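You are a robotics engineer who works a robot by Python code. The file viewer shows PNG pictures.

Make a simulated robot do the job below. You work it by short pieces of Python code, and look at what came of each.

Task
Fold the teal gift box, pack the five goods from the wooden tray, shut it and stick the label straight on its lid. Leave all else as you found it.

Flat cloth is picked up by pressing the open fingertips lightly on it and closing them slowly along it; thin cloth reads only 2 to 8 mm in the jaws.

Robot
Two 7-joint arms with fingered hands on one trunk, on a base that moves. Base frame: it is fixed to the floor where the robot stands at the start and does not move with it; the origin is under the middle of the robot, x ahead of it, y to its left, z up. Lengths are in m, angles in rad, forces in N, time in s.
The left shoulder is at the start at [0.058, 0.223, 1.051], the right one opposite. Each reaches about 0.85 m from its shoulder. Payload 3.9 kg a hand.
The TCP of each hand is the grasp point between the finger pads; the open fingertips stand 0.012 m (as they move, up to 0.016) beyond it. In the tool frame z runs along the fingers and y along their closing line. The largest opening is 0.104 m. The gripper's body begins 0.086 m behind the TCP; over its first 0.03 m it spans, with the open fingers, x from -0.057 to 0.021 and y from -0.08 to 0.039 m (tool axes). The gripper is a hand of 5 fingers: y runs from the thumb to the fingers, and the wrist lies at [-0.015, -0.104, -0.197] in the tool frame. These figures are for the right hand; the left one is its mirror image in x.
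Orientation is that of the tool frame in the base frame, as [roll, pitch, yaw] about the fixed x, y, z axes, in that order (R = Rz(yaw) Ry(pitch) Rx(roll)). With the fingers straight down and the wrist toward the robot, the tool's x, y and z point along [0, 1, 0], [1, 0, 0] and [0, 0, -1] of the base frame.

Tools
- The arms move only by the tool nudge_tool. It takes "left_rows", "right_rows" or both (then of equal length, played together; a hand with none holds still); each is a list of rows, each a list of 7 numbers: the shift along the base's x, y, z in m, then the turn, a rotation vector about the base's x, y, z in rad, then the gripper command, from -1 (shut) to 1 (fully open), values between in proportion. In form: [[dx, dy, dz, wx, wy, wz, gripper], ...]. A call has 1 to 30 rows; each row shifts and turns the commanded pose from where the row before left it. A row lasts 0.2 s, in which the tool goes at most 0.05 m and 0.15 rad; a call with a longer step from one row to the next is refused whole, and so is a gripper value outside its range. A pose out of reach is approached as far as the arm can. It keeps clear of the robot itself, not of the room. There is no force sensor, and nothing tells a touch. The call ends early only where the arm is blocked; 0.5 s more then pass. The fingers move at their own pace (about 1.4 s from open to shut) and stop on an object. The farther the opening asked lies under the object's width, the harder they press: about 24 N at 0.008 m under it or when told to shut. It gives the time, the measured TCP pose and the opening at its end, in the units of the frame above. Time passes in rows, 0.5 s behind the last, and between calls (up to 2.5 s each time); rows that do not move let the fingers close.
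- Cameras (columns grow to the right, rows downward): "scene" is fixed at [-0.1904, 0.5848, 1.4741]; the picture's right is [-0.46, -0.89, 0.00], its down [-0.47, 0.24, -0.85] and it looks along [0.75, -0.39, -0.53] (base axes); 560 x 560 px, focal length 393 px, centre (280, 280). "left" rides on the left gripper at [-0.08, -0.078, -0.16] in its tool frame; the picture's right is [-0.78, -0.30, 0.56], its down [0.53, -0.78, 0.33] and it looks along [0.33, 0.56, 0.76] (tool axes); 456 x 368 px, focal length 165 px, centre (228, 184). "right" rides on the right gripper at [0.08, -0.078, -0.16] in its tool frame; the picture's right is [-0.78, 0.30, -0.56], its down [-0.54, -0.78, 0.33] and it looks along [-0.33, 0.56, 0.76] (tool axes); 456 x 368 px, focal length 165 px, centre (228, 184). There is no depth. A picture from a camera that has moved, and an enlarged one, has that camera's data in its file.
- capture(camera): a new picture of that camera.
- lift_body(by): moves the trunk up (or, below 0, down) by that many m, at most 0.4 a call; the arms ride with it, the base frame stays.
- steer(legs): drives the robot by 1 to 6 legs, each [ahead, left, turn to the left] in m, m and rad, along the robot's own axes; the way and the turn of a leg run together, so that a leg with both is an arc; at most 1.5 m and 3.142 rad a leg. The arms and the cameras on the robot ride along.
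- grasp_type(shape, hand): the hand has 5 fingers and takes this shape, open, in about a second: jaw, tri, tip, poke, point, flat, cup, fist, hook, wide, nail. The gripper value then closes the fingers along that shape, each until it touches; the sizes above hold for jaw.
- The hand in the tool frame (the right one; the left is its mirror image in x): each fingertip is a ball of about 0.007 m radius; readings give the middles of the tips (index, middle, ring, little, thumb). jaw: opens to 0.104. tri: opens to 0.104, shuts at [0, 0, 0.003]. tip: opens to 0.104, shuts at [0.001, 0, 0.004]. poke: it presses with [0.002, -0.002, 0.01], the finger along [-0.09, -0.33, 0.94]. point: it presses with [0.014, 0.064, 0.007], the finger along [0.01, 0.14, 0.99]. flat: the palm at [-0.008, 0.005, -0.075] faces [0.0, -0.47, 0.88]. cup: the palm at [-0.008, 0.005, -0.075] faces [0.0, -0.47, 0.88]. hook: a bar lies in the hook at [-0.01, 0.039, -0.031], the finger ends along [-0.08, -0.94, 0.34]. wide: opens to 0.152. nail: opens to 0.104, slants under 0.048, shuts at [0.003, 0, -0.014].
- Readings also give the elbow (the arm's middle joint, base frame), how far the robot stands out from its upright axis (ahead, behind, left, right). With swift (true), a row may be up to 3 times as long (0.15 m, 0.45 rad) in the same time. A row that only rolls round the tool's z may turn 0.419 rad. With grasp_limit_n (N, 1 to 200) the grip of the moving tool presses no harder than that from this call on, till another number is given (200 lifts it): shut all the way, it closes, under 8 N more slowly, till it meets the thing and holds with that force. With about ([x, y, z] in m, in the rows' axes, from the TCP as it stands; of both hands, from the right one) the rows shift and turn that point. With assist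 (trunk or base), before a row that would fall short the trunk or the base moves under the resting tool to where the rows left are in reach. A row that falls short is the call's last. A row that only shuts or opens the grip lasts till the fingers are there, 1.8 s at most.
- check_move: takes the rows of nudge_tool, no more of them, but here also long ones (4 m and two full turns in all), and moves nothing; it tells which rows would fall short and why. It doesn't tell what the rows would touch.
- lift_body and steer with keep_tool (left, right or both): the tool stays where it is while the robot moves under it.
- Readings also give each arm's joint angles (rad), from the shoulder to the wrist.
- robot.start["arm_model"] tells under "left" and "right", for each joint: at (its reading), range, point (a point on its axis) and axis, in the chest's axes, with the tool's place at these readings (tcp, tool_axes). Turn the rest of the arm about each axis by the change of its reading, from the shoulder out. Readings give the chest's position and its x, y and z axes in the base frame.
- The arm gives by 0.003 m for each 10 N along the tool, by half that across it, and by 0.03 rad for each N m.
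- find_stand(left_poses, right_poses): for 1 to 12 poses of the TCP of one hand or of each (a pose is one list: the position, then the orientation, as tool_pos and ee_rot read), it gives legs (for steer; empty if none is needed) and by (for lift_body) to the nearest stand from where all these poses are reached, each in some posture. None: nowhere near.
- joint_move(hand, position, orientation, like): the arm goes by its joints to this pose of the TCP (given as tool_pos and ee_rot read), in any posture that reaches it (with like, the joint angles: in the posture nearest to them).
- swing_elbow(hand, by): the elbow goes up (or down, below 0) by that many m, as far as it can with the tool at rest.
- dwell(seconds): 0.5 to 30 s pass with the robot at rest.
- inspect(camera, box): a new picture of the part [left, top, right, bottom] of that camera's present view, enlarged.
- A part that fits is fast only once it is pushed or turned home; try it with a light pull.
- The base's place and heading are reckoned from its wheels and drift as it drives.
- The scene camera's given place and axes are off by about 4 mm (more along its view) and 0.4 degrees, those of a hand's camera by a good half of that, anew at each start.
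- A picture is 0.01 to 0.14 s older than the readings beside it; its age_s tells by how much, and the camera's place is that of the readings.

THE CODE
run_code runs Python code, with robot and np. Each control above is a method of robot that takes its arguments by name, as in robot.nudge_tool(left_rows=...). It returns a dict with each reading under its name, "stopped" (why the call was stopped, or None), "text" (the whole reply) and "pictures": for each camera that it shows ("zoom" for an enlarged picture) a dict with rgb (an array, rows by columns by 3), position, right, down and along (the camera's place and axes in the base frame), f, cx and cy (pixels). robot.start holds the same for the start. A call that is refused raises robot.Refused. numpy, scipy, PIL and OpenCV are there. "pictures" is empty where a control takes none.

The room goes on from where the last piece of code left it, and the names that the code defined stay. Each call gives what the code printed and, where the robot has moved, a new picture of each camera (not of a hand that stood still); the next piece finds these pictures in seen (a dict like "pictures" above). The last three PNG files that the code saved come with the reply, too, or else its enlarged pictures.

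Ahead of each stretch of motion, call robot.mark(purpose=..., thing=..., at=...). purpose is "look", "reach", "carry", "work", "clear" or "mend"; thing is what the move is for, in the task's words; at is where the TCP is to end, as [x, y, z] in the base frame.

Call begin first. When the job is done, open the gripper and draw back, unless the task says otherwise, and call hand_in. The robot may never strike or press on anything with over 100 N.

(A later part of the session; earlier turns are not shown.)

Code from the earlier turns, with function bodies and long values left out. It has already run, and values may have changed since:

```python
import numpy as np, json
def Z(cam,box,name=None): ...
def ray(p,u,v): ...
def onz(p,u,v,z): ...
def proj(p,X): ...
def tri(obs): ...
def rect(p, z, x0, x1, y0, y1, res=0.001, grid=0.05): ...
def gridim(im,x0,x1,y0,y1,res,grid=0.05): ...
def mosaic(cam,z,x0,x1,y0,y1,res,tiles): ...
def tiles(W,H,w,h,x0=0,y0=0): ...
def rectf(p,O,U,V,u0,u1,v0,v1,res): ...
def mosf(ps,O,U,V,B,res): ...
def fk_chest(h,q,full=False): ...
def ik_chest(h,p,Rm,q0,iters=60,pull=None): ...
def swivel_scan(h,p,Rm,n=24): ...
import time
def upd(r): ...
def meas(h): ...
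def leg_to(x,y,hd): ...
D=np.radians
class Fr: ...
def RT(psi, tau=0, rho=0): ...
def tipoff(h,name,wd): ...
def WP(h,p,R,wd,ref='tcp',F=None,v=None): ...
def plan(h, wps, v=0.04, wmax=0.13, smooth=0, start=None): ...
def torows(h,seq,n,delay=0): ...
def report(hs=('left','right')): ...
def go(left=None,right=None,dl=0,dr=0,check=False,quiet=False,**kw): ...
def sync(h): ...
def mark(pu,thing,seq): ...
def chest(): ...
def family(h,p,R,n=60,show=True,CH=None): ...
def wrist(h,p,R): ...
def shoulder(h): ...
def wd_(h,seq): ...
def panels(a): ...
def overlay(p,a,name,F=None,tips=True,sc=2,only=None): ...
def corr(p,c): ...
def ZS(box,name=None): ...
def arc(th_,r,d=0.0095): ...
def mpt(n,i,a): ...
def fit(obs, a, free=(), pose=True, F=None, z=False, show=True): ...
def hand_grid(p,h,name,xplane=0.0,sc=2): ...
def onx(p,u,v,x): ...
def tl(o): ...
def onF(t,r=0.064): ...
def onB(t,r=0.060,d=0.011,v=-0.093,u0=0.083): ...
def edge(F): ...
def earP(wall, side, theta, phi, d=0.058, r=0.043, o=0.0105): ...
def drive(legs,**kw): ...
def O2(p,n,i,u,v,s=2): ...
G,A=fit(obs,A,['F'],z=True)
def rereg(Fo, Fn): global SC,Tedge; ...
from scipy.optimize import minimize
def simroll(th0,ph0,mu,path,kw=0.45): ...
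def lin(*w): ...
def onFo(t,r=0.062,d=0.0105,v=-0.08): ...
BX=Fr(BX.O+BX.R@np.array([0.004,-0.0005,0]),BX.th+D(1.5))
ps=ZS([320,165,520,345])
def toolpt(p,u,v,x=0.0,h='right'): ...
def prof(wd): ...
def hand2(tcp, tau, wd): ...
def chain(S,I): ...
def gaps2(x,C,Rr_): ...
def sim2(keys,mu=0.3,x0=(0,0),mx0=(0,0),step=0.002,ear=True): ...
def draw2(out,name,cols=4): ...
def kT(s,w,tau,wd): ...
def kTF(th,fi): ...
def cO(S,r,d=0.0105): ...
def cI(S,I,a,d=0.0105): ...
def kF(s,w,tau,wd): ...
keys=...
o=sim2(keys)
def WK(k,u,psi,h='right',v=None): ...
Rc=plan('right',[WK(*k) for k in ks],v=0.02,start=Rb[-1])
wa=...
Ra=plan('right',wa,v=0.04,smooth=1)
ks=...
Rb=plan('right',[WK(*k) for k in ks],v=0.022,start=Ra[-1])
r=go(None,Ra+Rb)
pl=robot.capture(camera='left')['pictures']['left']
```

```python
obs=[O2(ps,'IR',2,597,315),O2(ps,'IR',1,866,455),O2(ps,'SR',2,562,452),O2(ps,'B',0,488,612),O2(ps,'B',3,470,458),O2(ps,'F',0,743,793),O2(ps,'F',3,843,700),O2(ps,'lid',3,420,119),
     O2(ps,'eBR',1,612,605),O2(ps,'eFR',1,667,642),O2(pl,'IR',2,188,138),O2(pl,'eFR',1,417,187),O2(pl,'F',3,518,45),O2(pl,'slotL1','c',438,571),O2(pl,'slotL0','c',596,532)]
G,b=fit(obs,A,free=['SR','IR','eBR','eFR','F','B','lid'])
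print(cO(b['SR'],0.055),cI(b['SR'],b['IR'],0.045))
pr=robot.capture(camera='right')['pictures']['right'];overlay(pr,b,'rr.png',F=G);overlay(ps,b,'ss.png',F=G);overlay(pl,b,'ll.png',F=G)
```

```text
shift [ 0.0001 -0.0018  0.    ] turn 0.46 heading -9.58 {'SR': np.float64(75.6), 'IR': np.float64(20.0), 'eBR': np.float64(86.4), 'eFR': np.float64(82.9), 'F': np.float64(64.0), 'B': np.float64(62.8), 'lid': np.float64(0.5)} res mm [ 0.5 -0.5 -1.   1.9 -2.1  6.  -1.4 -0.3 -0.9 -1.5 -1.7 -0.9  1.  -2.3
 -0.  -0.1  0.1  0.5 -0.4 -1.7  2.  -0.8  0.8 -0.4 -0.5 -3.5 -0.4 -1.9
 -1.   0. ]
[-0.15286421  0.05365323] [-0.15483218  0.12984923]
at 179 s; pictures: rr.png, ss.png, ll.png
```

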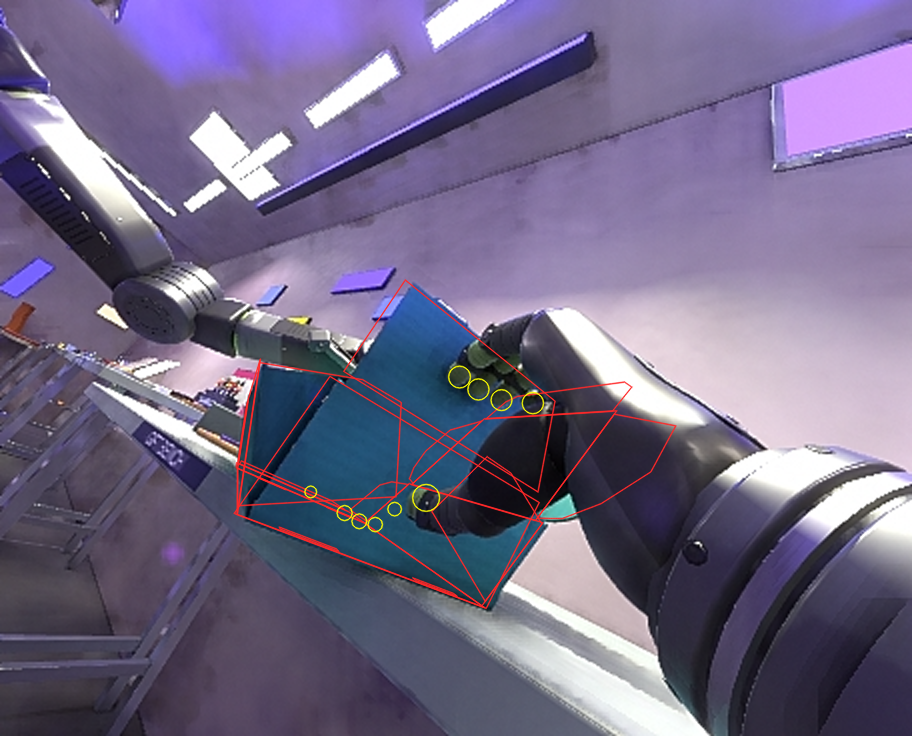

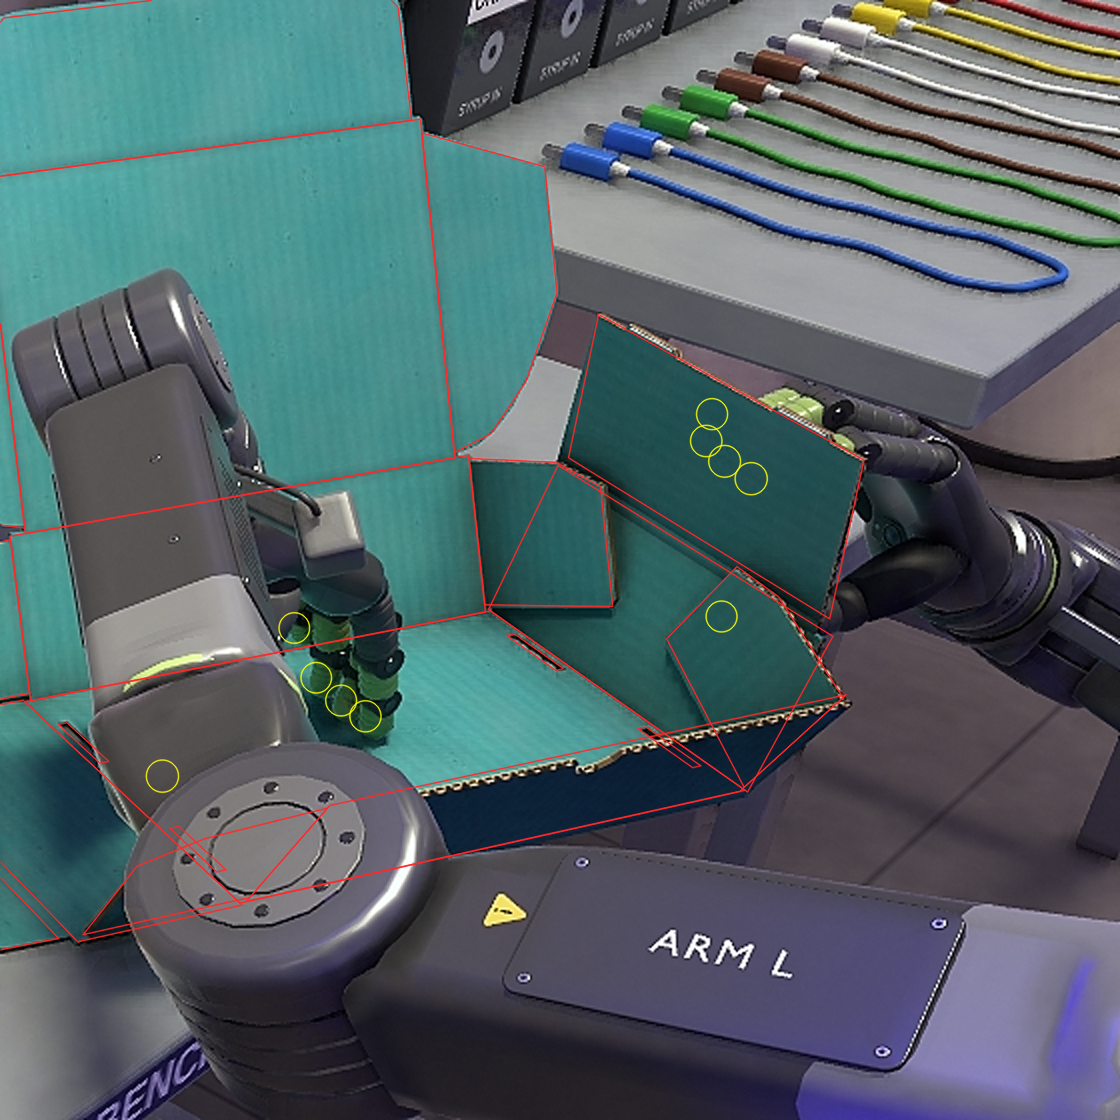

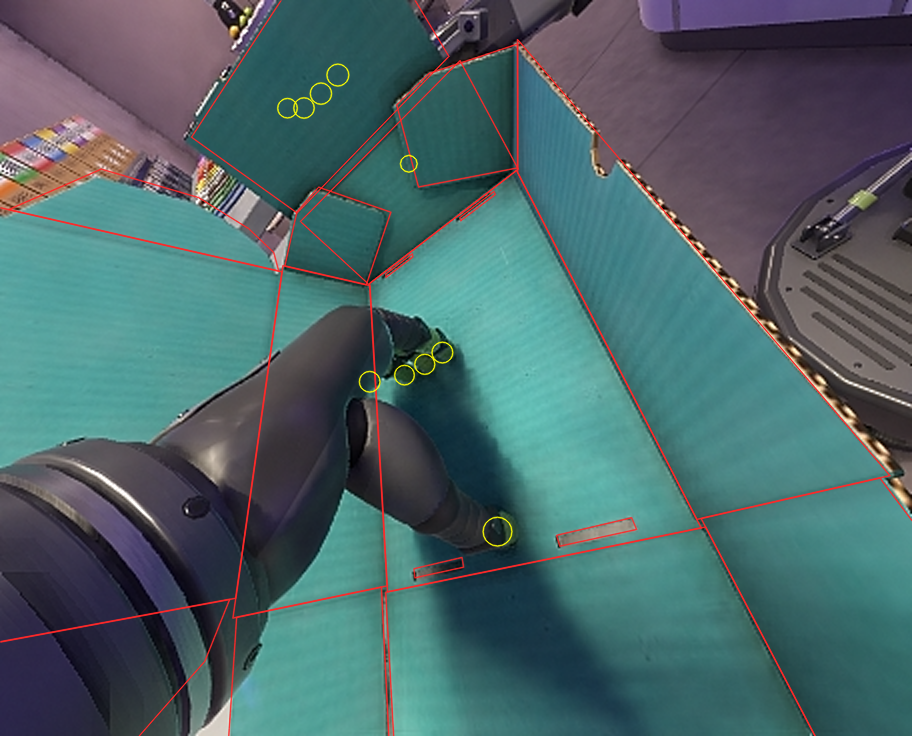

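```python
A.update(b)
ks=[(kTF(cO(84,0.052),cI(84,28,0.056)),-0.01,88),(kTF(cO(89,0.054),cI(89,45,0.061)),-0.01,89),(kTF(cO(90,0.056),cI(90,62,0.061)),-0.01,90),(kTF(cO(90,0.056),cI(90,80,0.059)),-0.01,90),(kTF(cO(90,0.055),cI(90,98,0.057)),-0.01,90)]
print(np.round([k[0] for k in ks],3))
Rc=plan('right',[WK(*k) for k in ks],v=0.012,wmax=0.09)
mark('work','right side wall of the teal gift box',Rc)
r=go(None,Rc)
A.update(F=76,B=76,eFR=100,eBR=100,SR=90,IR=98)
def look3(a=None,box=[380,190,540,330],F=None):
    global pl,pr,ps
    a=a or A
    pl=robot.capture(camera='left')['pictures']['left'];pr=robot.capture(camera='right')['pictures']['right'];ps=ZS(box)
    overlay(pl,a,'ll.png',F=F);overlay(pr,a,'rr.png',F=F);overlay(ps,a,'ss.png',F=F)
look3()
```

```text
[[-0.137  0.099 77.321  0.076]
 [-0.119  0.099 59.644  0.079]
 [-0.11   0.093 45.916  0.076]
 [-0.105  0.085 33.46   0.071]
 [-0.103  0.075 21.617  0.064]]
left tcp [0.0056 0.0564 0.0129] err mm [ 0.  -4.   8.9] rot deg [-1.1 -0.7 -0. ] w 0.0906 elbow [-0.28   0.265  0.155] q [1.386, 0.325, -0.979, 1.04, 1.6, -1.422, -1.025]
    idx [ 0.0088 -0.001   0.0124] mid [ 0.0272 -0.0017  0.0103] thumb [-0.0025  0.112   0.0106]
right tcp [-0.0091 -0.1039  0.0861] err mm [ 0.9 -0.4 11.1] rot deg [ 1.6 -0.8 -0.3] w 0.0673 elbow [-0.218 -0.448  0.111] q [1.141, 0.606, -0.67, 1.499, 1.752, -1.25, -0.812]
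    idx [-0.015  -0.0649  0.098 ] mid [ 0.0015 -0.0637  0.0994] thumb [-0.0088 -0.1397  0.0676]
t 182.1 chest [-0.0584, -0.3437, 1.059]
at 182 s; pictures: scene, right, ll.png, rr.png, ss.png
```

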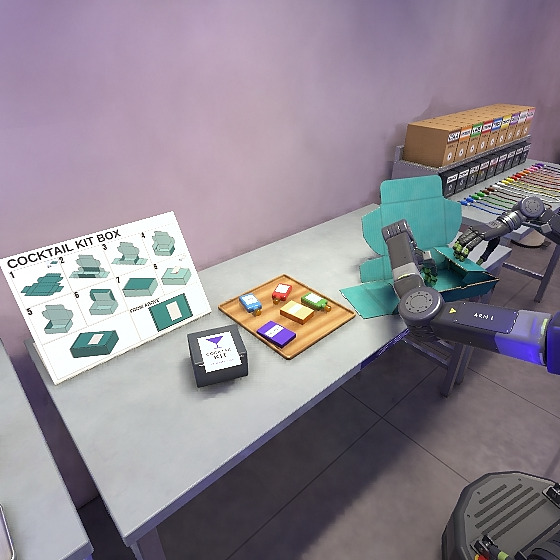

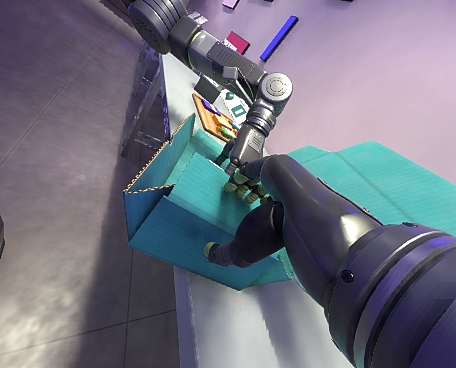

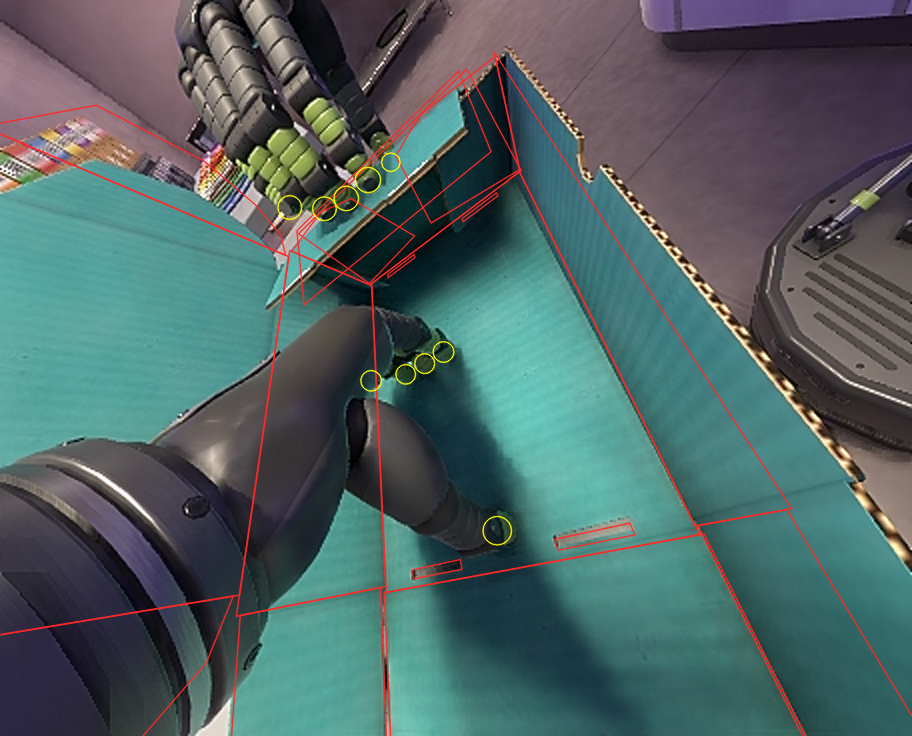

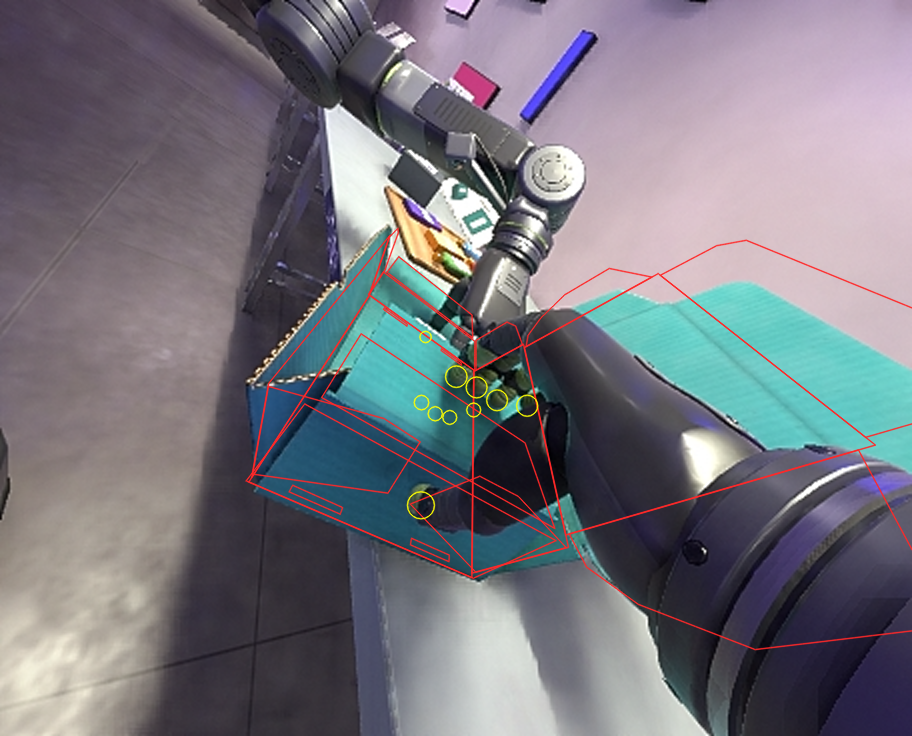

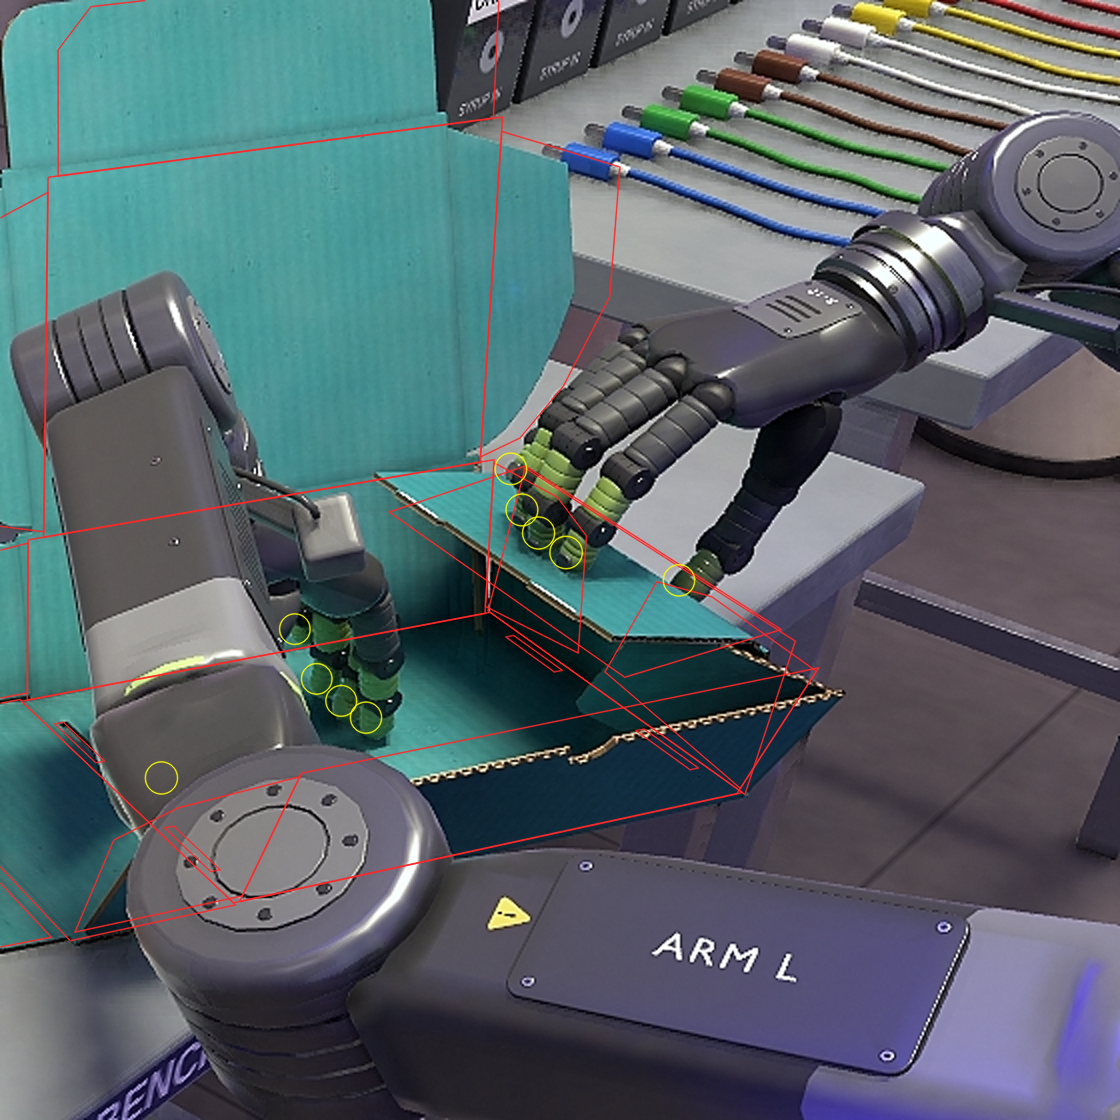

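```python
z1=Z('left',[125,15,285,165],'z1.png');z2=ZS([425,245,510,305],'z2.png');z3=Z('right',[115,120,275,300],'z3.png')
```

```text
at 185 s; pictures: z1.png, z2.png, z3.png
```

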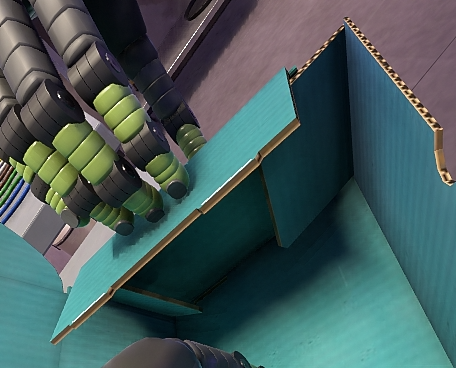

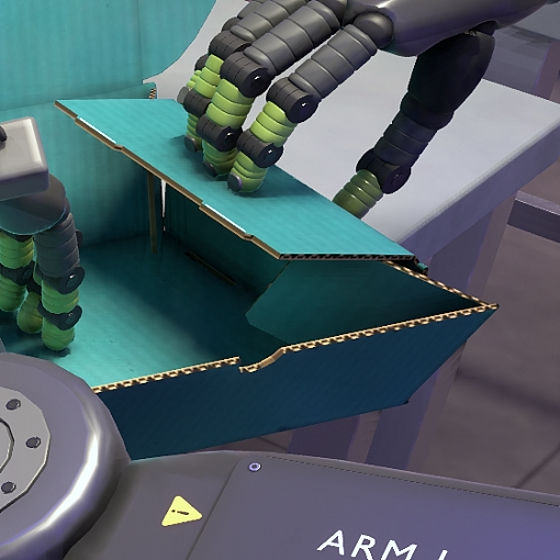

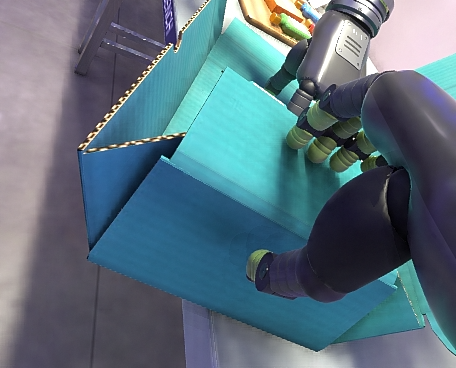

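```python
obs=[(z1,'IR',1,297,126),(z1,'IR',2,55,343),(z1,'eFR',1,284,247),(z1,'eBR',1,200,312),(z1,'F',3,345,24),(z1,'F',0,354,176),(z1,'B',0,176,338),
     (z2,'IR',1,280,260),(z2,'IR',2,57,103),(z2,'eFR',1,247,318),(z2,'eBR',1,157,252),(z2,'F',3,494,305),(z2,'F',0,406,400),(z2,'IR',0,413,259),
     (z3,'F',3,82,150),(z3,'SR',0,91,254),(z3,'SR',3,318,346),(z3,'IR',1,224,72),(z3,'SR',1,164,160),O2(ps,'lid',3,445,114),O2(ps,'B',3,479,462),O2(pl,'slotL1','c',438,571),O2(pl,'slotL0','c',596,532)]
G,b=fit(obs,A,free=['SR','IR','eBR','eFR','F','B','lid'])
def ov(p,a,name,F=None,sc=2): overlay(p,a,name,F=F,sc=sc)
ov(z1,b,'z1.png',G);ov(z2,b,'z2.png',G);ov(z3,b,'z3.png',G)
P=panels(b);print(np.round(P['eFR'],3),np.round(P['eBR'],3),np.round(P['IR'],3))
```

```text
shift [ 0.0013 -0.0005 -0.    ] turn 1.9 heading -8.13 {'SR': np.float64(99.4), 'IR': np.float64(73.4), 'eBR': np.float64(130.5), 'eFR': np.float64(134.4), 'F': np.float64(65.1), 'B': np.float64(69.6), 'lid': np.float64(0.4)} res mm [  0.8  -0.9   0.8   0.2  -0.1   2.4   5.2  -2.    0.7  -2.3  -1.1   1.6
  -1.5 -15.5   0.   -2.5  -4.   -0.1  -4.9  -2.1  -2.7   1.1  -0.7  -2.5
  -5.9  -3.2  -0.2  -6.   -3.4  -0.9  -2.9   0.6  -0.6  -0.8  -2.5  -1.
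  -3.1  -0.1  -0.   -0.9  -5.2  -4.5   1.   -0.5   0.1  -0.7]
[[-0.084 -0.126  0.006]
 [-0.034 -0.071  0.03 ]
 [-0.057 -0.071  0.08 ]
 [-0.078 -0.088  0.084]
 [-0.115 -0.126  0.071]] [[ 0.084 -0.126  0.006]
 [ 0.028 -0.075  0.027]
 [ 0.048 -0.075  0.079]
 [ 0.069 -0.091  0.084]
 [ 0.109 -0.126  0.073]] [[-0.08  -0.112  0.084]
 [-0.078 -0.037  0.093]
 [ 0.078 -0.037  0.093]
 [ 0.08  -0.112  0.084]]
at 185 s; pictures: z1.png, z2.png, z3.png
```

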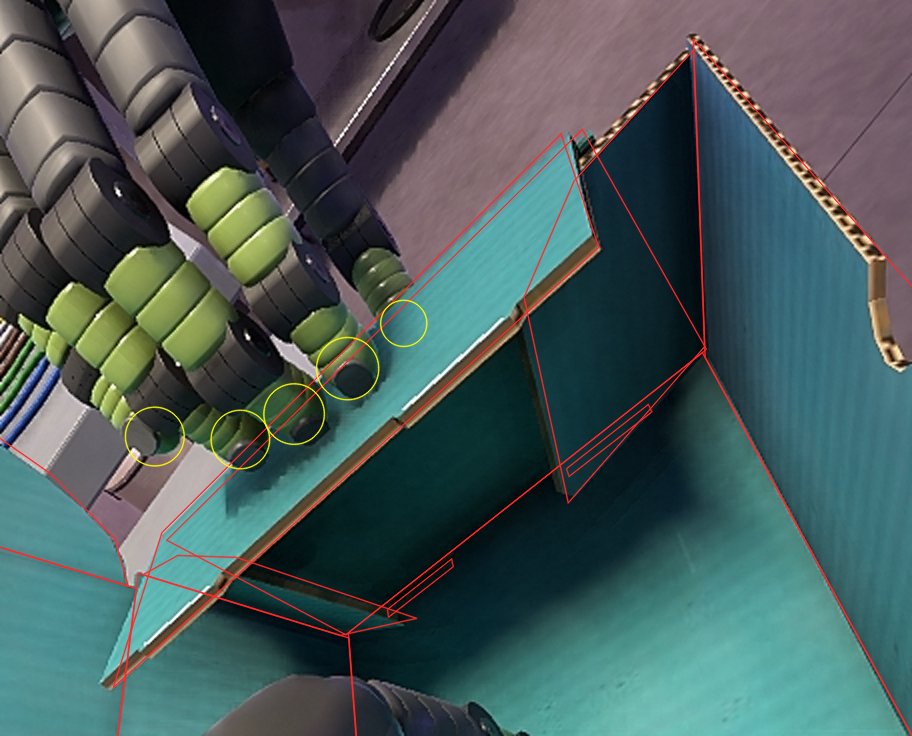

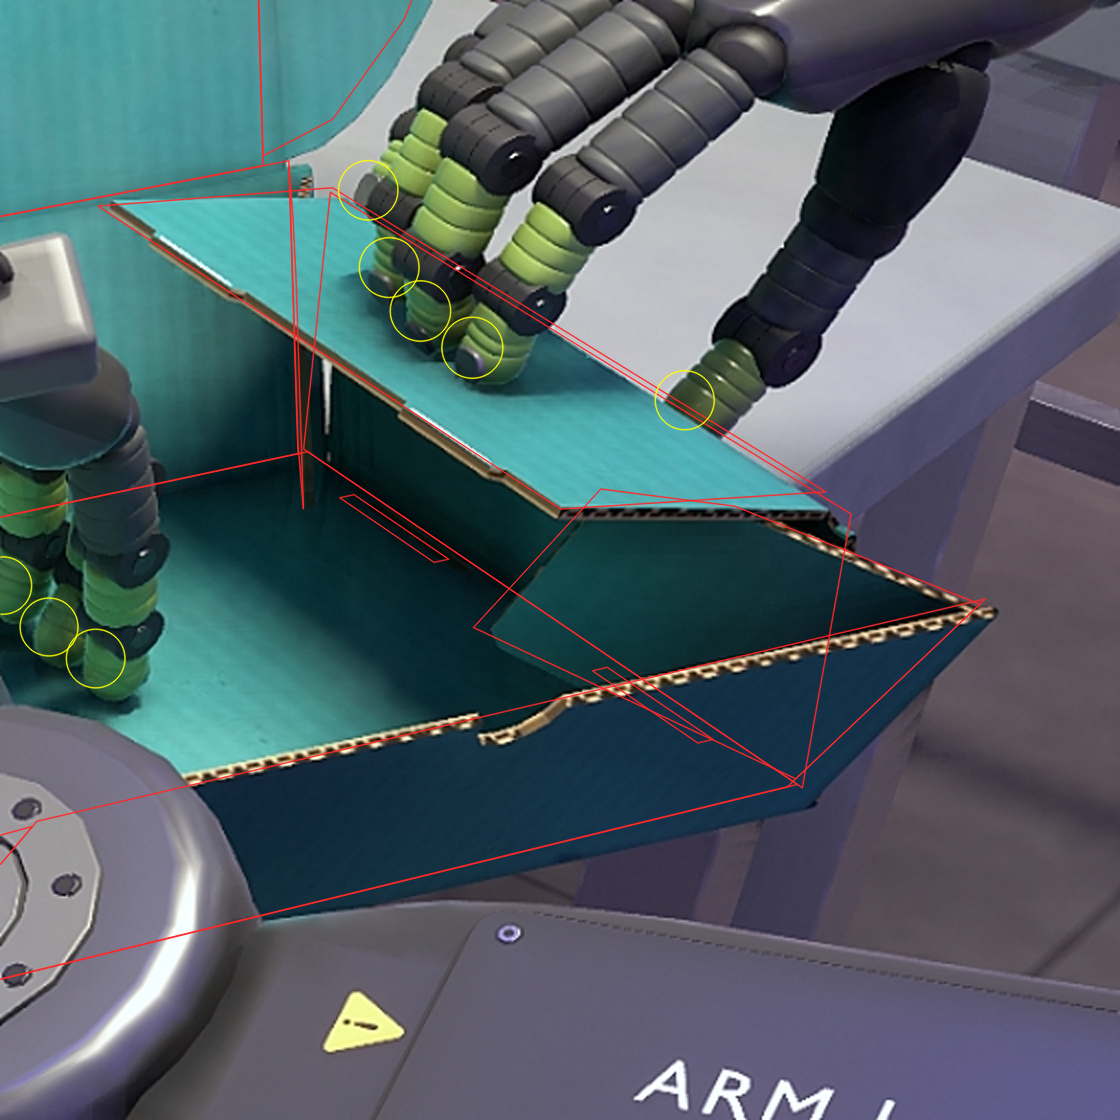

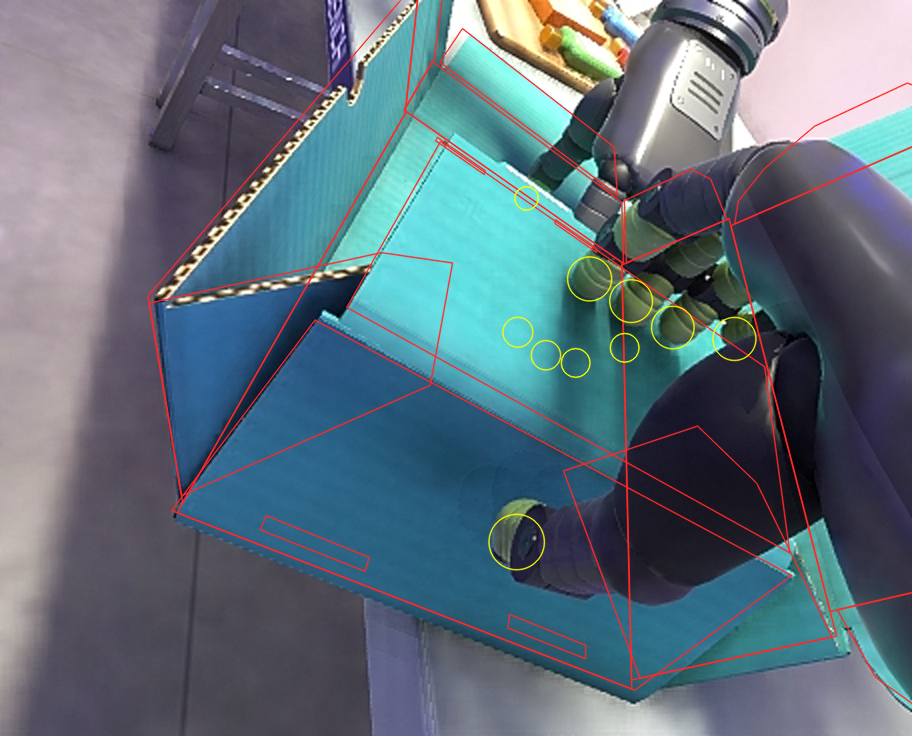

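```python
def simroll2(th0,ph0,mu,path,kw=0.45,x_init=None,Nmax=60):
    ke=0.28*kw;x0=np.array([D(th0),D(ph0)]);x=np.radians(x_init) if x_init else x0.copy()
    def pt(x,d,r):
        t,f=x;return np.array([0.083+r*np.cos(t)-d*np.sin(f)*np.sin(t),0.126+d*np.cos(f)+0.002,r*np.sin(t)+d*np.sin(f)*np.cos(t)])
    def cpts(x):
        V=[(0.0,0.0745),(0.054,0.071),(0.078,0.059),(0.078,0.004)];Pp=[pt(x,*c) for c in V];out=[]
        # crossing of the top edge with the wall's side edge, then the corners
        for i in(0,1):
            a,b=Pp[i],Pp[i+1]
            t=np.clip((a[0]-0.081)/(a[0]-b[0]),0,1);out.append((np.array(V[i])*(1-t)+np.array(V[i+1])*t,t))
        c0=out[0][0] if out[0][1]<1 else out[1][0]
        return [tuple(c0),tuple(out[1][0]),V[2],V[3]]
    def geo(S,I):
        S=D(S);I=D(I);e=lambda a:np.array([np.cos(a),np.sin(a)]);h=np.array([0.129,0]);h1=h+0.0775*e(S);h2=h1+0.006*e(S+I/2)
        return h,e(S),h1,e(S+I/2),h2,e(S+I)
    def gaps(x,S,I,C):
        h,e0,h1,e1,h2,e2=geo(S,I);P=np.array([pt(x,*c) for c in C]);q=P[:,1:];n=lambda e:np.array([-e[1],e[0]])
        g=np.stack([(q-h)@n(e0),(q-h1)@n(e1),(q-h2)@n(e2)]);loc=np.stack([np.stack([P[:,0],(q-hh)@ee],-1) for hh,ee in((h,e0),(h1,e1),(h2,e2))])
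        return g,loc
    K=3e4;prev=path[0];Nn=np.zeros((3,4));out=[]
    for S,I in path:
        C=cpts(x);_,l0=gaps(x,*prev,C)
        for it in range(4):
            def E(y):
                g,_=gaps(y,S,I,cpts(y));_,l=gaps(y,S,I,C);sl=np.sqrt(((l-l0)**2).sum(-1)+1e-10)
                return 1e3*(0.5*kw*(y[0]-x0[0])**2+0.5*ke*(y[1]-x0[1])**2+25*max(y[1]-D(133),0)**2+0.5*K*(np.minimum(g,0)**2).sum()+mu*(Nn*sl).sum())
            y=minimize(E,x,method='Nelder-Mead',options=dict(xatol=1e-4,fatol=1e-4,initial_simplex=x+np.array([[0,0],[.01,0],[0,.01]]))).x
            Nn=0.5*Nn+0.5*K*np.maximum(-gaps(y,S,I,cpts(y))[0],0)
        x=y;prev=(S,I);out.append((S,I,*np.degrees(x),Nn.sum()))
        if Nn.sum()>Nmax: break
    return np.array(out)
paths={'done':lin((60,15),(76,20),(95,45),(100,76)),
 '50':lin((50,60),(50,122),(78,115),(88,150)),'60':lin((60,60),(60,116),(78,115),(88,150)),'70':lin((70,50),(70,110),(80,115),(88,150)),
 '78>60':lin((78,40),(78,78),(60,116),(78,115),(88,150))}
t0=time.time()
for mu in (0.3,0.4,0.5):
  for nm,pth in paths.items():
    o=simroll2(64,64,mu,pth)
    print(mu,nm,'maxN',o[:,4].max().round(1),'end',np.round(o[-1]).tolist(), np.round(o[12::6],0).astype(int).tolist())
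print(time.time()-t0)
```

```text
0.3 done maxN 13.6 end [100.0, 76.0, 72.0, 122.0, 14.0] [[82, 28, 61, 85, 1], [92, 41, 64, 98, 2], [96, 53, 66, 108, 4], [98, 66, 69, 115, 7]]
0.3 50 maxN 98.0 end [50.0, 122.0, 86.0, 100.0, 98.0] [[50, 84, 63, 67, 0], [50, 96, 67, 73, 1], [50, 108, 73, 86, 5], [50, 120, 85, 98, 28]]
0.3 60 maxN 9.7 end [88.0, 150.0, 80.0, 92.0, 10.0] [[60, 84, 65, 74, 1], [60, 96, 69, 79, 4], [60, 108, 78, 89, 8], [64, 116, 85, 95, 4], [76, 115, 83, 87, 3], [81, 125, 83, 88, 5], [84, 138, 81, 88, 3], [88, 150, 80, 92, 10]]
0.3 70 maxN 10.1 end [88.0, 150.0, 80.0, 92.0, 10.0] [[70, 74, 64, 79, 1], [70, 86, 67, 81, 4], [70, 98, 74, 89, 9], [70, 110, 82, 88, 6], [80, 117, 81, 87, 5], [83, 129, 81, 88, 4], [86, 142, 79, 89, 6]]
0.3 78>60 maxN 11.3 end [88.0, 150.0, 80.0, 92.0, 10.0] [[78, 64, 65, 84, 1], [78, 76, 67, 86, 4], [73, 88, 70, 84, 8], [68, 100, 76, 82, 9], [62, 112, 83, 84, 11], [68, 116, 85, 86, 3], [79, 117, 82, 87, 6], [82, 129, 83, 88, 4], [86, 142, 79, 88, 2]]
0.4 done maxN 23.4 end [100.0, 76.0, 71.0, 123.0, 23.0] [[82, 28, 61, 85, 1], [92, 41, 63, 98, 2], [96, 53, 65, 109, 5], [98, 66, 67, 116, 10]]
0.4 50 maxN 113.2 end [50.0, 122.0, 85.0, 100.0, 113.0] [[50, 84, 63, 67, 0], [50, 96, 67, 73, 1], [50, 108, 73, 85, 9], [50, 120, 85, 98, 32]]
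0.4 60 maxN 15.9 end [88.0, 150.0, 80.0, 92.0, 15.0] [[60, 84, 65, 74, 1], [60, 96, 69, 79, 6], [60, 108, 77, 90, 16], [64, 116, 85, 99, 7], [76, 115, 83, 87, 3], [81, 125, 83, 88, 5], [84, 138, 81, 88, 3], [88, 150, 80, 92, 15]]
0.4 70 maxN 34.8 end [88.0, 150.0, 79.0, 92.0, 17.0] [[70, 74, 64, 79, 1], [70, 86, 67, 82, 5], [70, 98, 72, 90, 31], [70, 110, 81, 93, 19], [80, 117, 81, 87, 5], [83, 129, 81, 88, 3], [86, 142, 79, 89, 6]]
0.4 78>60 maxN 64.3 end [69.0, 98.0, 72.0, 81.0, 64.0] [[78, 64, 64, 84, 1], [78, 76, 66, 86, 6], [73, 88, 69, 85, 22]]
0.5 done maxN 52.7 end [100.0, 76.0, 68.0, 122.0, 53.0] [[82, 28, 60, 85, 1], [92, 41, 62, 99, 2], [96, 53, 64, 109, 5], [98, 66, 66, 116, 14]]
0.5 50 maxN 136.3 end [50.0, 122.0, 85.0, 99.0, 136.0] [[50, 84, 63, 66, 0], [50, 96, 67, 73, 2], [50, 108, 73, 84, 18], [50, 120, 84, 98, 43]]
0.5 60 maxN 84.4 end [60.0, 104.0, 71.0, 84.0, 84.0] [[60, 84, 64, 74, 1], [60, 96, 68, 79, 9]]
0.5 70 maxN 77.0 end [70.0, 94.0, 68.0, 85.0, 77.0] [[70, 74, 64, 79, 1], [70, 86, 66, 82, 6]]
0.5 78>60 maxN 62.5 end [73.0, 88.0, 67.0, 84.0, 63.0] [[78, 64, 64, 84, 1], [78, 76, 65, 87, 7], [73, 88, 67, 84, 63]]
52.432607889175415
at 185 s; pictures: none, as the robot has not moved
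```

```python
A.update(b)
def over(k,S,I,d):
    a=D(S+I);k=list(k);k[0]+=d*np.sin(a);k[1]+=d*np.cos(a);return k
def KK(S,I,r_,a_,d=0): return over(kTF(cO(S,r_),cI(S,I,a_)),S,I,d)
ks=[KK(90,64,0.06,0.047,0.002),KK(73,66,0.058,0.047,0.002),KK(57,80,0.055,0.047,0.002),KK(54,95,0.055,0.047,0.004),KK(54,111,0.055,0.047,0.007)]
print(np.round(ks,3))
Rc=plan('right',[WK(k,-0.01,90) for k in ks],v=0.012,wmax=0.09)
r=go(None,Rc,check=True)
if 'every row' in r['text']:
    mark('mend','right side wall of the teal gift box',Rc)
    r=go(None,Rc)
    A.update(F=75,B=75,eFR=90,eBR=90,SR=54,IR=110)
    look3()
```

```text
[[-0.114  0.09  45.722  0.06 ]
 [-0.139  0.089 62.438  0.061]
 [-0.156  0.078 70.784  0.06 ]
 [-0.154  0.071 63.714  0.057]
 [-0.15   0.063 52.643  0.052]]
14 rows: every row is in reach
right fingertips at the last pose, as now bent (base frame): [[0.474, -0.459, 0.892], [0.491, -0.462, 0.892], [0.506, -0.467, 0.895], [0.52, -0.478, 0.904], [0.472, -0.508, 0.829]]
left tcp [0.0075 0.0559 0.0125] err mm [ 1.9 -4.4  8.5] rot deg [-1.3 -0.7 -0. ] w 0.0901 elbow [-0.281  0.263  0.152] q [1.384, 0.325, -0.977, 1.042, 1.602, -1.421, -1.023]
    idx [ 0.0107 -0.0014  0.0121] mid [ 0.0276 -0.0008  0.0096] thumb [-0.0005  0.1115  0.0101]
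right tcp [-0.0111 -0.1528  0.0653] err mm [-1.1 -3.1  2.7] rot deg [ 0.3 -0.1 -0.1] w 0.0526 elbow [-0.284 -0.461  0.039] q [0.778, 0.586, -0.332, 1.377, 2.171, -1.243, -1.297]
    idx [-0.0166 -0.13    0.0885] mid [-0.0002 -0.1284  0.0915] thumb [-0.0103 -0.1709  0.0361]
t 190.1 chest [-0.0566, -0.3443, 1.0587]
at 190 s; pictures: scene, right, ll.png, rr.png, ss.png
```

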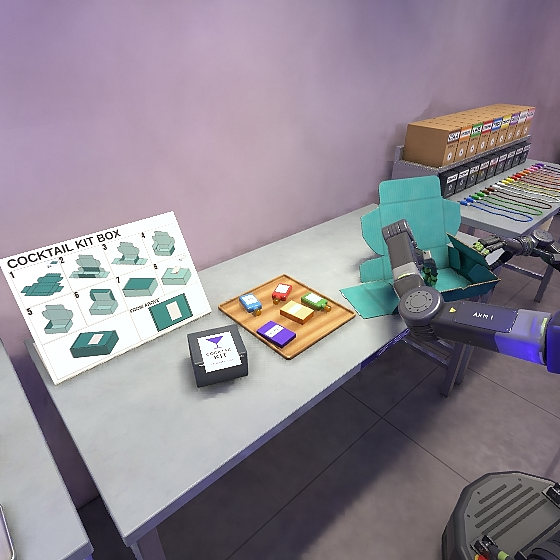

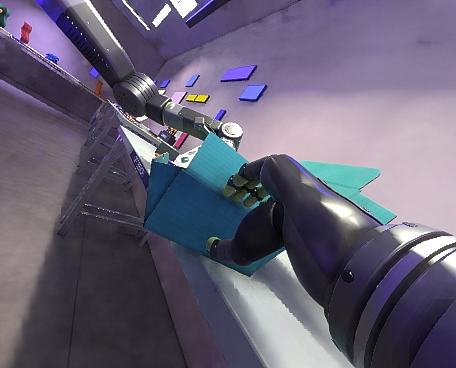

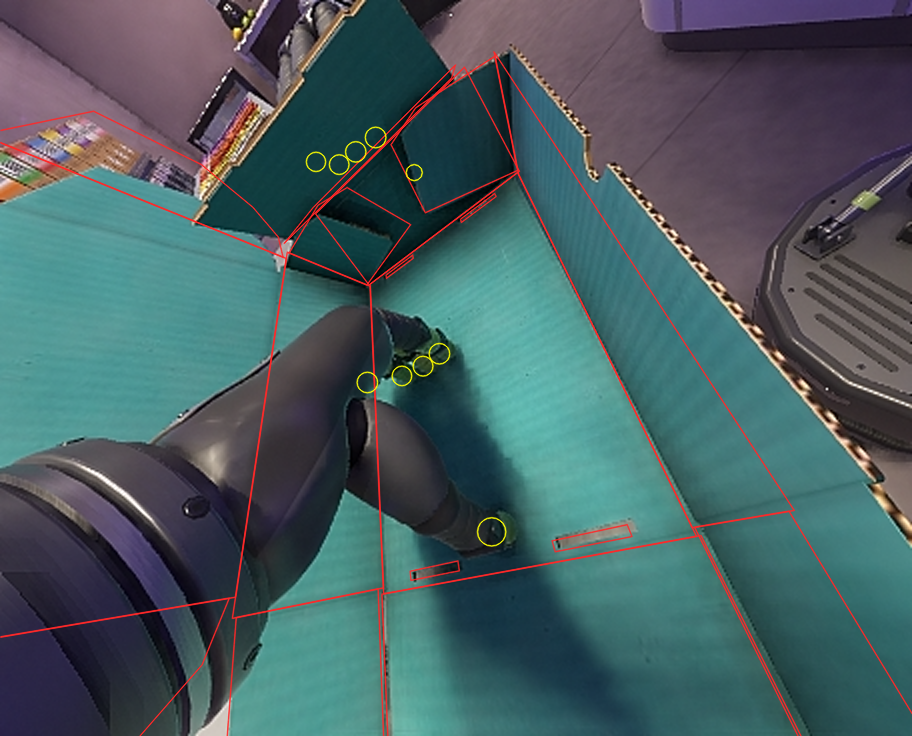

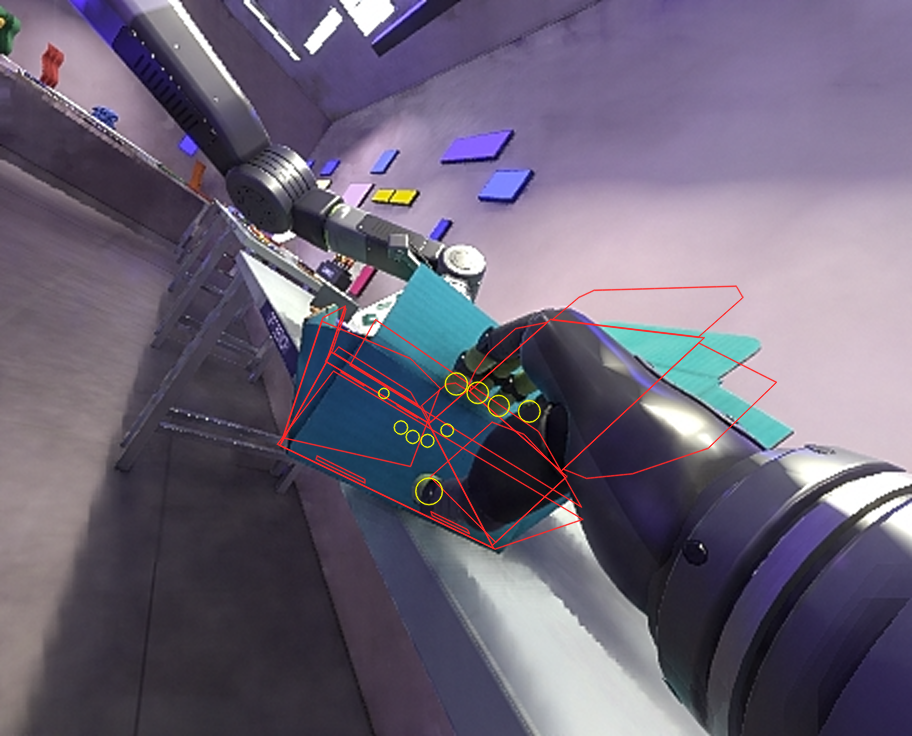

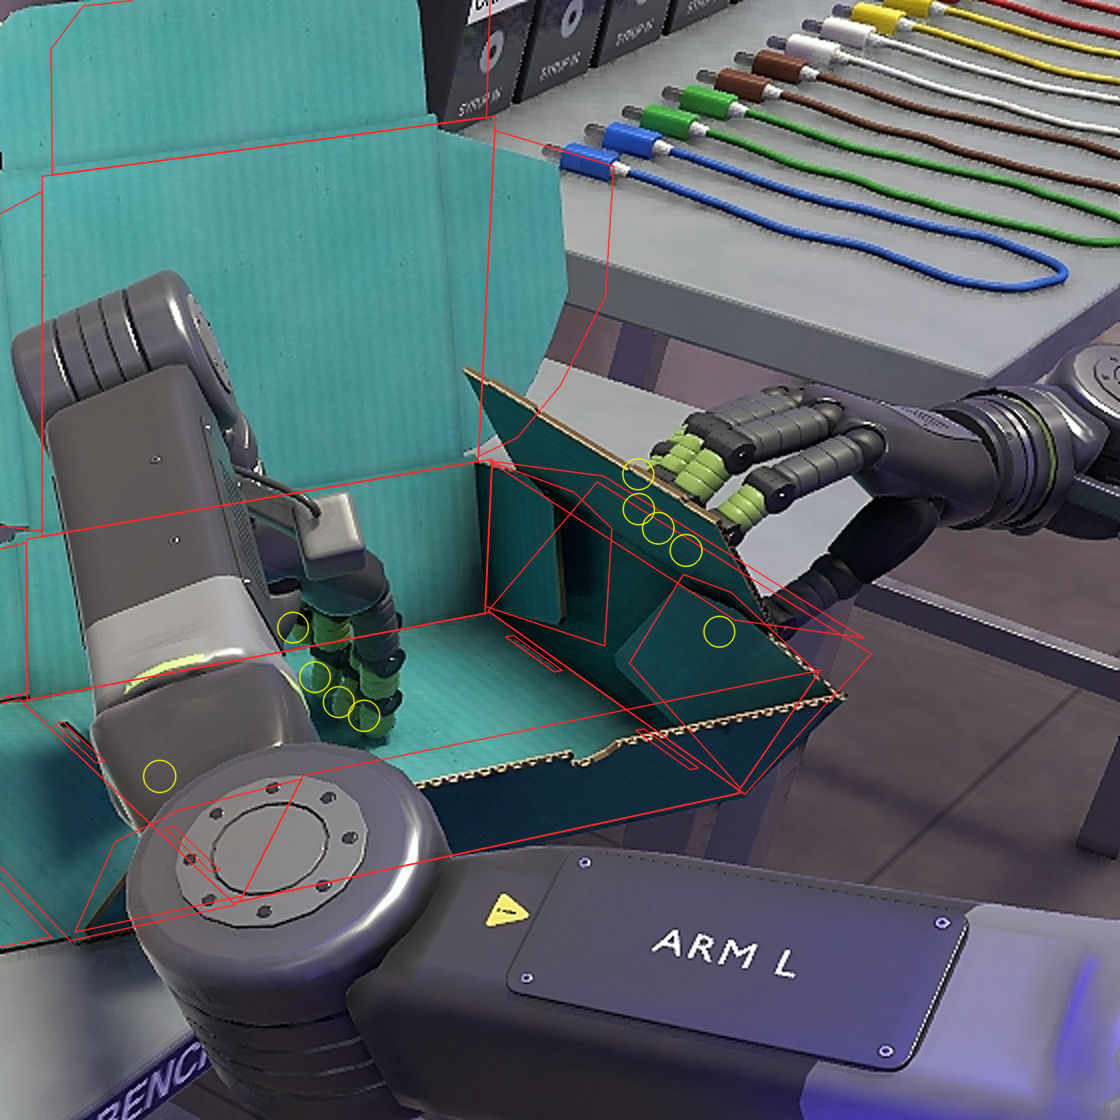

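```python
obs=[O2(ps,'IR',2,464,371),O2(ps,'IR',1,716,522),O2(ps,'B',0,488,612),O2(ps,'B',3,477,460),O2(ps,'F',0,743,793),O2(ps,'F',3,840,696),O2(ps,'lid',3,435,115),
     O2(ps,'eBR',1,560,624),O2(ps,'eFR',1,615,660),O2(pl,'IR',2,197,223),O2(pl,'eFR',1,427,211),O2(pl,'F',3,510,50),O2(pl,'slotL1','c',436,571),O2(pl,'slotL0','c',594,534)]
G,b=fit(obs,dict(A,SR=88,IR=42,eFR=100,eBR=100,F=65,B=65),free=['SR','IR','eBR','eFR','F','B','lid'])
overlay(ps,b,'ss.png',F=G)
def sim2(keys,mu=0.3,x0=(0,0),mx0=(0,0),step=0.002,kI=0.47,earN=16,kS=0.30):
    x=np.radians(x0).astype(float);mx=np.radians(mx0).astype(float);K=1e4;out=[];Nn=0;keys=np.array(keys,float);prev=None
    for j,(a,b) in enumerate(zip(keys,keys[1:])):
        n=int(max(np.linalg.norm(b[:2]-a[:2])/step,abs(b[2]-a[2])/1.0,abs(b[3]-a[3])/0.003,1))
        for k in range(1,n+1):
            c=a+(b-a)*k/n;C,Rr_=hand2(c[:2],c[2],c[3])
            if prev is None or len(prev)!=len(C): prev=C;Nn=0
            l0=gaps3(x,prev,Rr_)[1]
            for it in range(2):
                def E(y):
                    g,l=gaps3(y,C,Rr_);el=0
                    for kk,yy,m in((kS,y[0],mx[0]),(kI,y[1],mx[1])):
                        el+=0.5*kk*(yy-0.49*m)**2 if yy<m else 0.5*kk*(0.51*m)**2+0.5*0.51*kk*(yy**2-m**2)
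                    el+=0.5*0.15*max(y[0]-D(45),0)**2+0.5*2*max(y[0]-D(85),0)**2+0.5*50*max(y[1]-D(180),0)**2
                    if earN and y[0]+y[1]<D(182):
                        p0,p1=chain(*y)[2];d=(p1-p0)/np.linalg.norm(p1-p0);pen=(np.array([-0.127,0.088])-p0)@np.array([-d[1],d[0]])
                        if pen>0 and y[0]+y[1]>D(140): el+=earN*(pen*pen/0.008 if pen<0.004 else pen-0.002)*min(1,(y[0]+y[1]-D(140))/D(15))
                    elif earN: el+=earN*0.011
                    return 1e3*(el+0.5*K*(np.minimum(g,0)**2).sum()+mu*(Nn*np.sqrt(((l-l0)**2).sum(-1)+1e-9)).sum())
                y=minimize(E,x,method='Nelder-Mead',options=dict(xatol=1e-4,fatol=1e-4,initial_simplex=x+np.array([[0,0],[.01,0],[0,.01]]))).x
                Nn=0.5*Nn+0.5*K*np.maximum(-gaps3(y,C,Rr_)[0],0)
            x=y;mx=np.maximum(mx,x);prev=C
        out.append((c,x.copy(),np.sum(Nn),np.degrees(mx)))
    return out
def gaps3(x,C,Rr_):
    G=[];Lc=[]
    for a,b in chain(*x):
        d=b-a;L_=np.linalg.norm(d);e=d/L_;n=np.array([-e[1],e[0]]);t=np.clip((C-a)@e,0,L_)
        G.append(np.linalg.norm(C-a-t[:,None]*e,axis=1)-Rr_-0.0015);Lc.append(np.stack([(C-a)@e,(C-a)@n],1))
    return np.array(G),np.array(Lc)
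def edgeP(S,I): return chain(D(S),D(I))[2][1]
def kE(S,I,tau,wd,back=0.014):
    # hand pose with the free edge under the middle finger, 'back' behind its tip
    t=D(tau);ey=np.array([np.cos(t),np.sin(t)]);ez=np.array([np.sin(t),-np.cos(t)]);P=prof(wd)
    ix=P[(P[:,0]>0.015)&(P[:,1]>-0.06)];z=0.004-back;y=min((q[0]-q[2]) for q in ix if abs(q[1]-z)<0.003)-0.0015
    return [*(edgeP(S,I)-y*ey-z*ez),tau,wd]
cur=[-0.1528,0.0653,52.6,0.0526]
keys=[cur,kT(*cO(72,0.056),70,0.07),kT(*cO(76,0.066),76,0.104),kT(*cO(78,0.068),62,0.104),kE(72,58,60,0.104),kE(62,78,57,0.104),kE(56,96,54,0.104),kE(55,108,52,0.104),kE(56,117,50,0.104),kE(66,116,42,0.098),kE(77,115,30,0.09)]
print(np.round(keys,3))
o=sim2(keys,x0=(b['SR'],b['IR']),mx0=(99,73));draw2(o,'sim.png')
```

```text
shift [-0.0013 -0.0008 -0.    ] turn 0.32 heading -9.72 {'SR': np.float64(93.8), 'IR': np.float64(38.0), 'eBR': np.float64(106.5), 'eFR': np.float64(102.8), 'F': np.float64(67.2), 'B': np.float64(65.7), 'lid': np.float64(-0.2)} res mm [-0.8  0.  -0.7  1.1 -1.   0.6 -1.1 -1.7 -1.4  0.2  0.  -3.1  0.2  1.1
  0.1  0.8 -0.4 -0.9  0.1 -2.2 -0.7  0.4  0.8 -4.7 -0.1 -1.2 -0.6  0.3]
[[-0.153  0.065 52.6    0.053]
 [-0.144  0.094 70.     0.07 ]
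 [-0.143  0.123 76.     0.104]
 [-0.128  0.121 62.     0.104]
 [-0.116  0.101 60.     0.104]
 [-0.121  0.087 57.     0.104]
 [-0.12   0.07  54.     0.104]
 [-0.116  0.056 52.     0.104]
 [-0.113  0.044 50.     0.104]
 [-0.103  0.042 42.     0.098]
 [-0.093  0.04  30.     0.09 ]]
at 190 s; pictures: ss.png, sim.png
```

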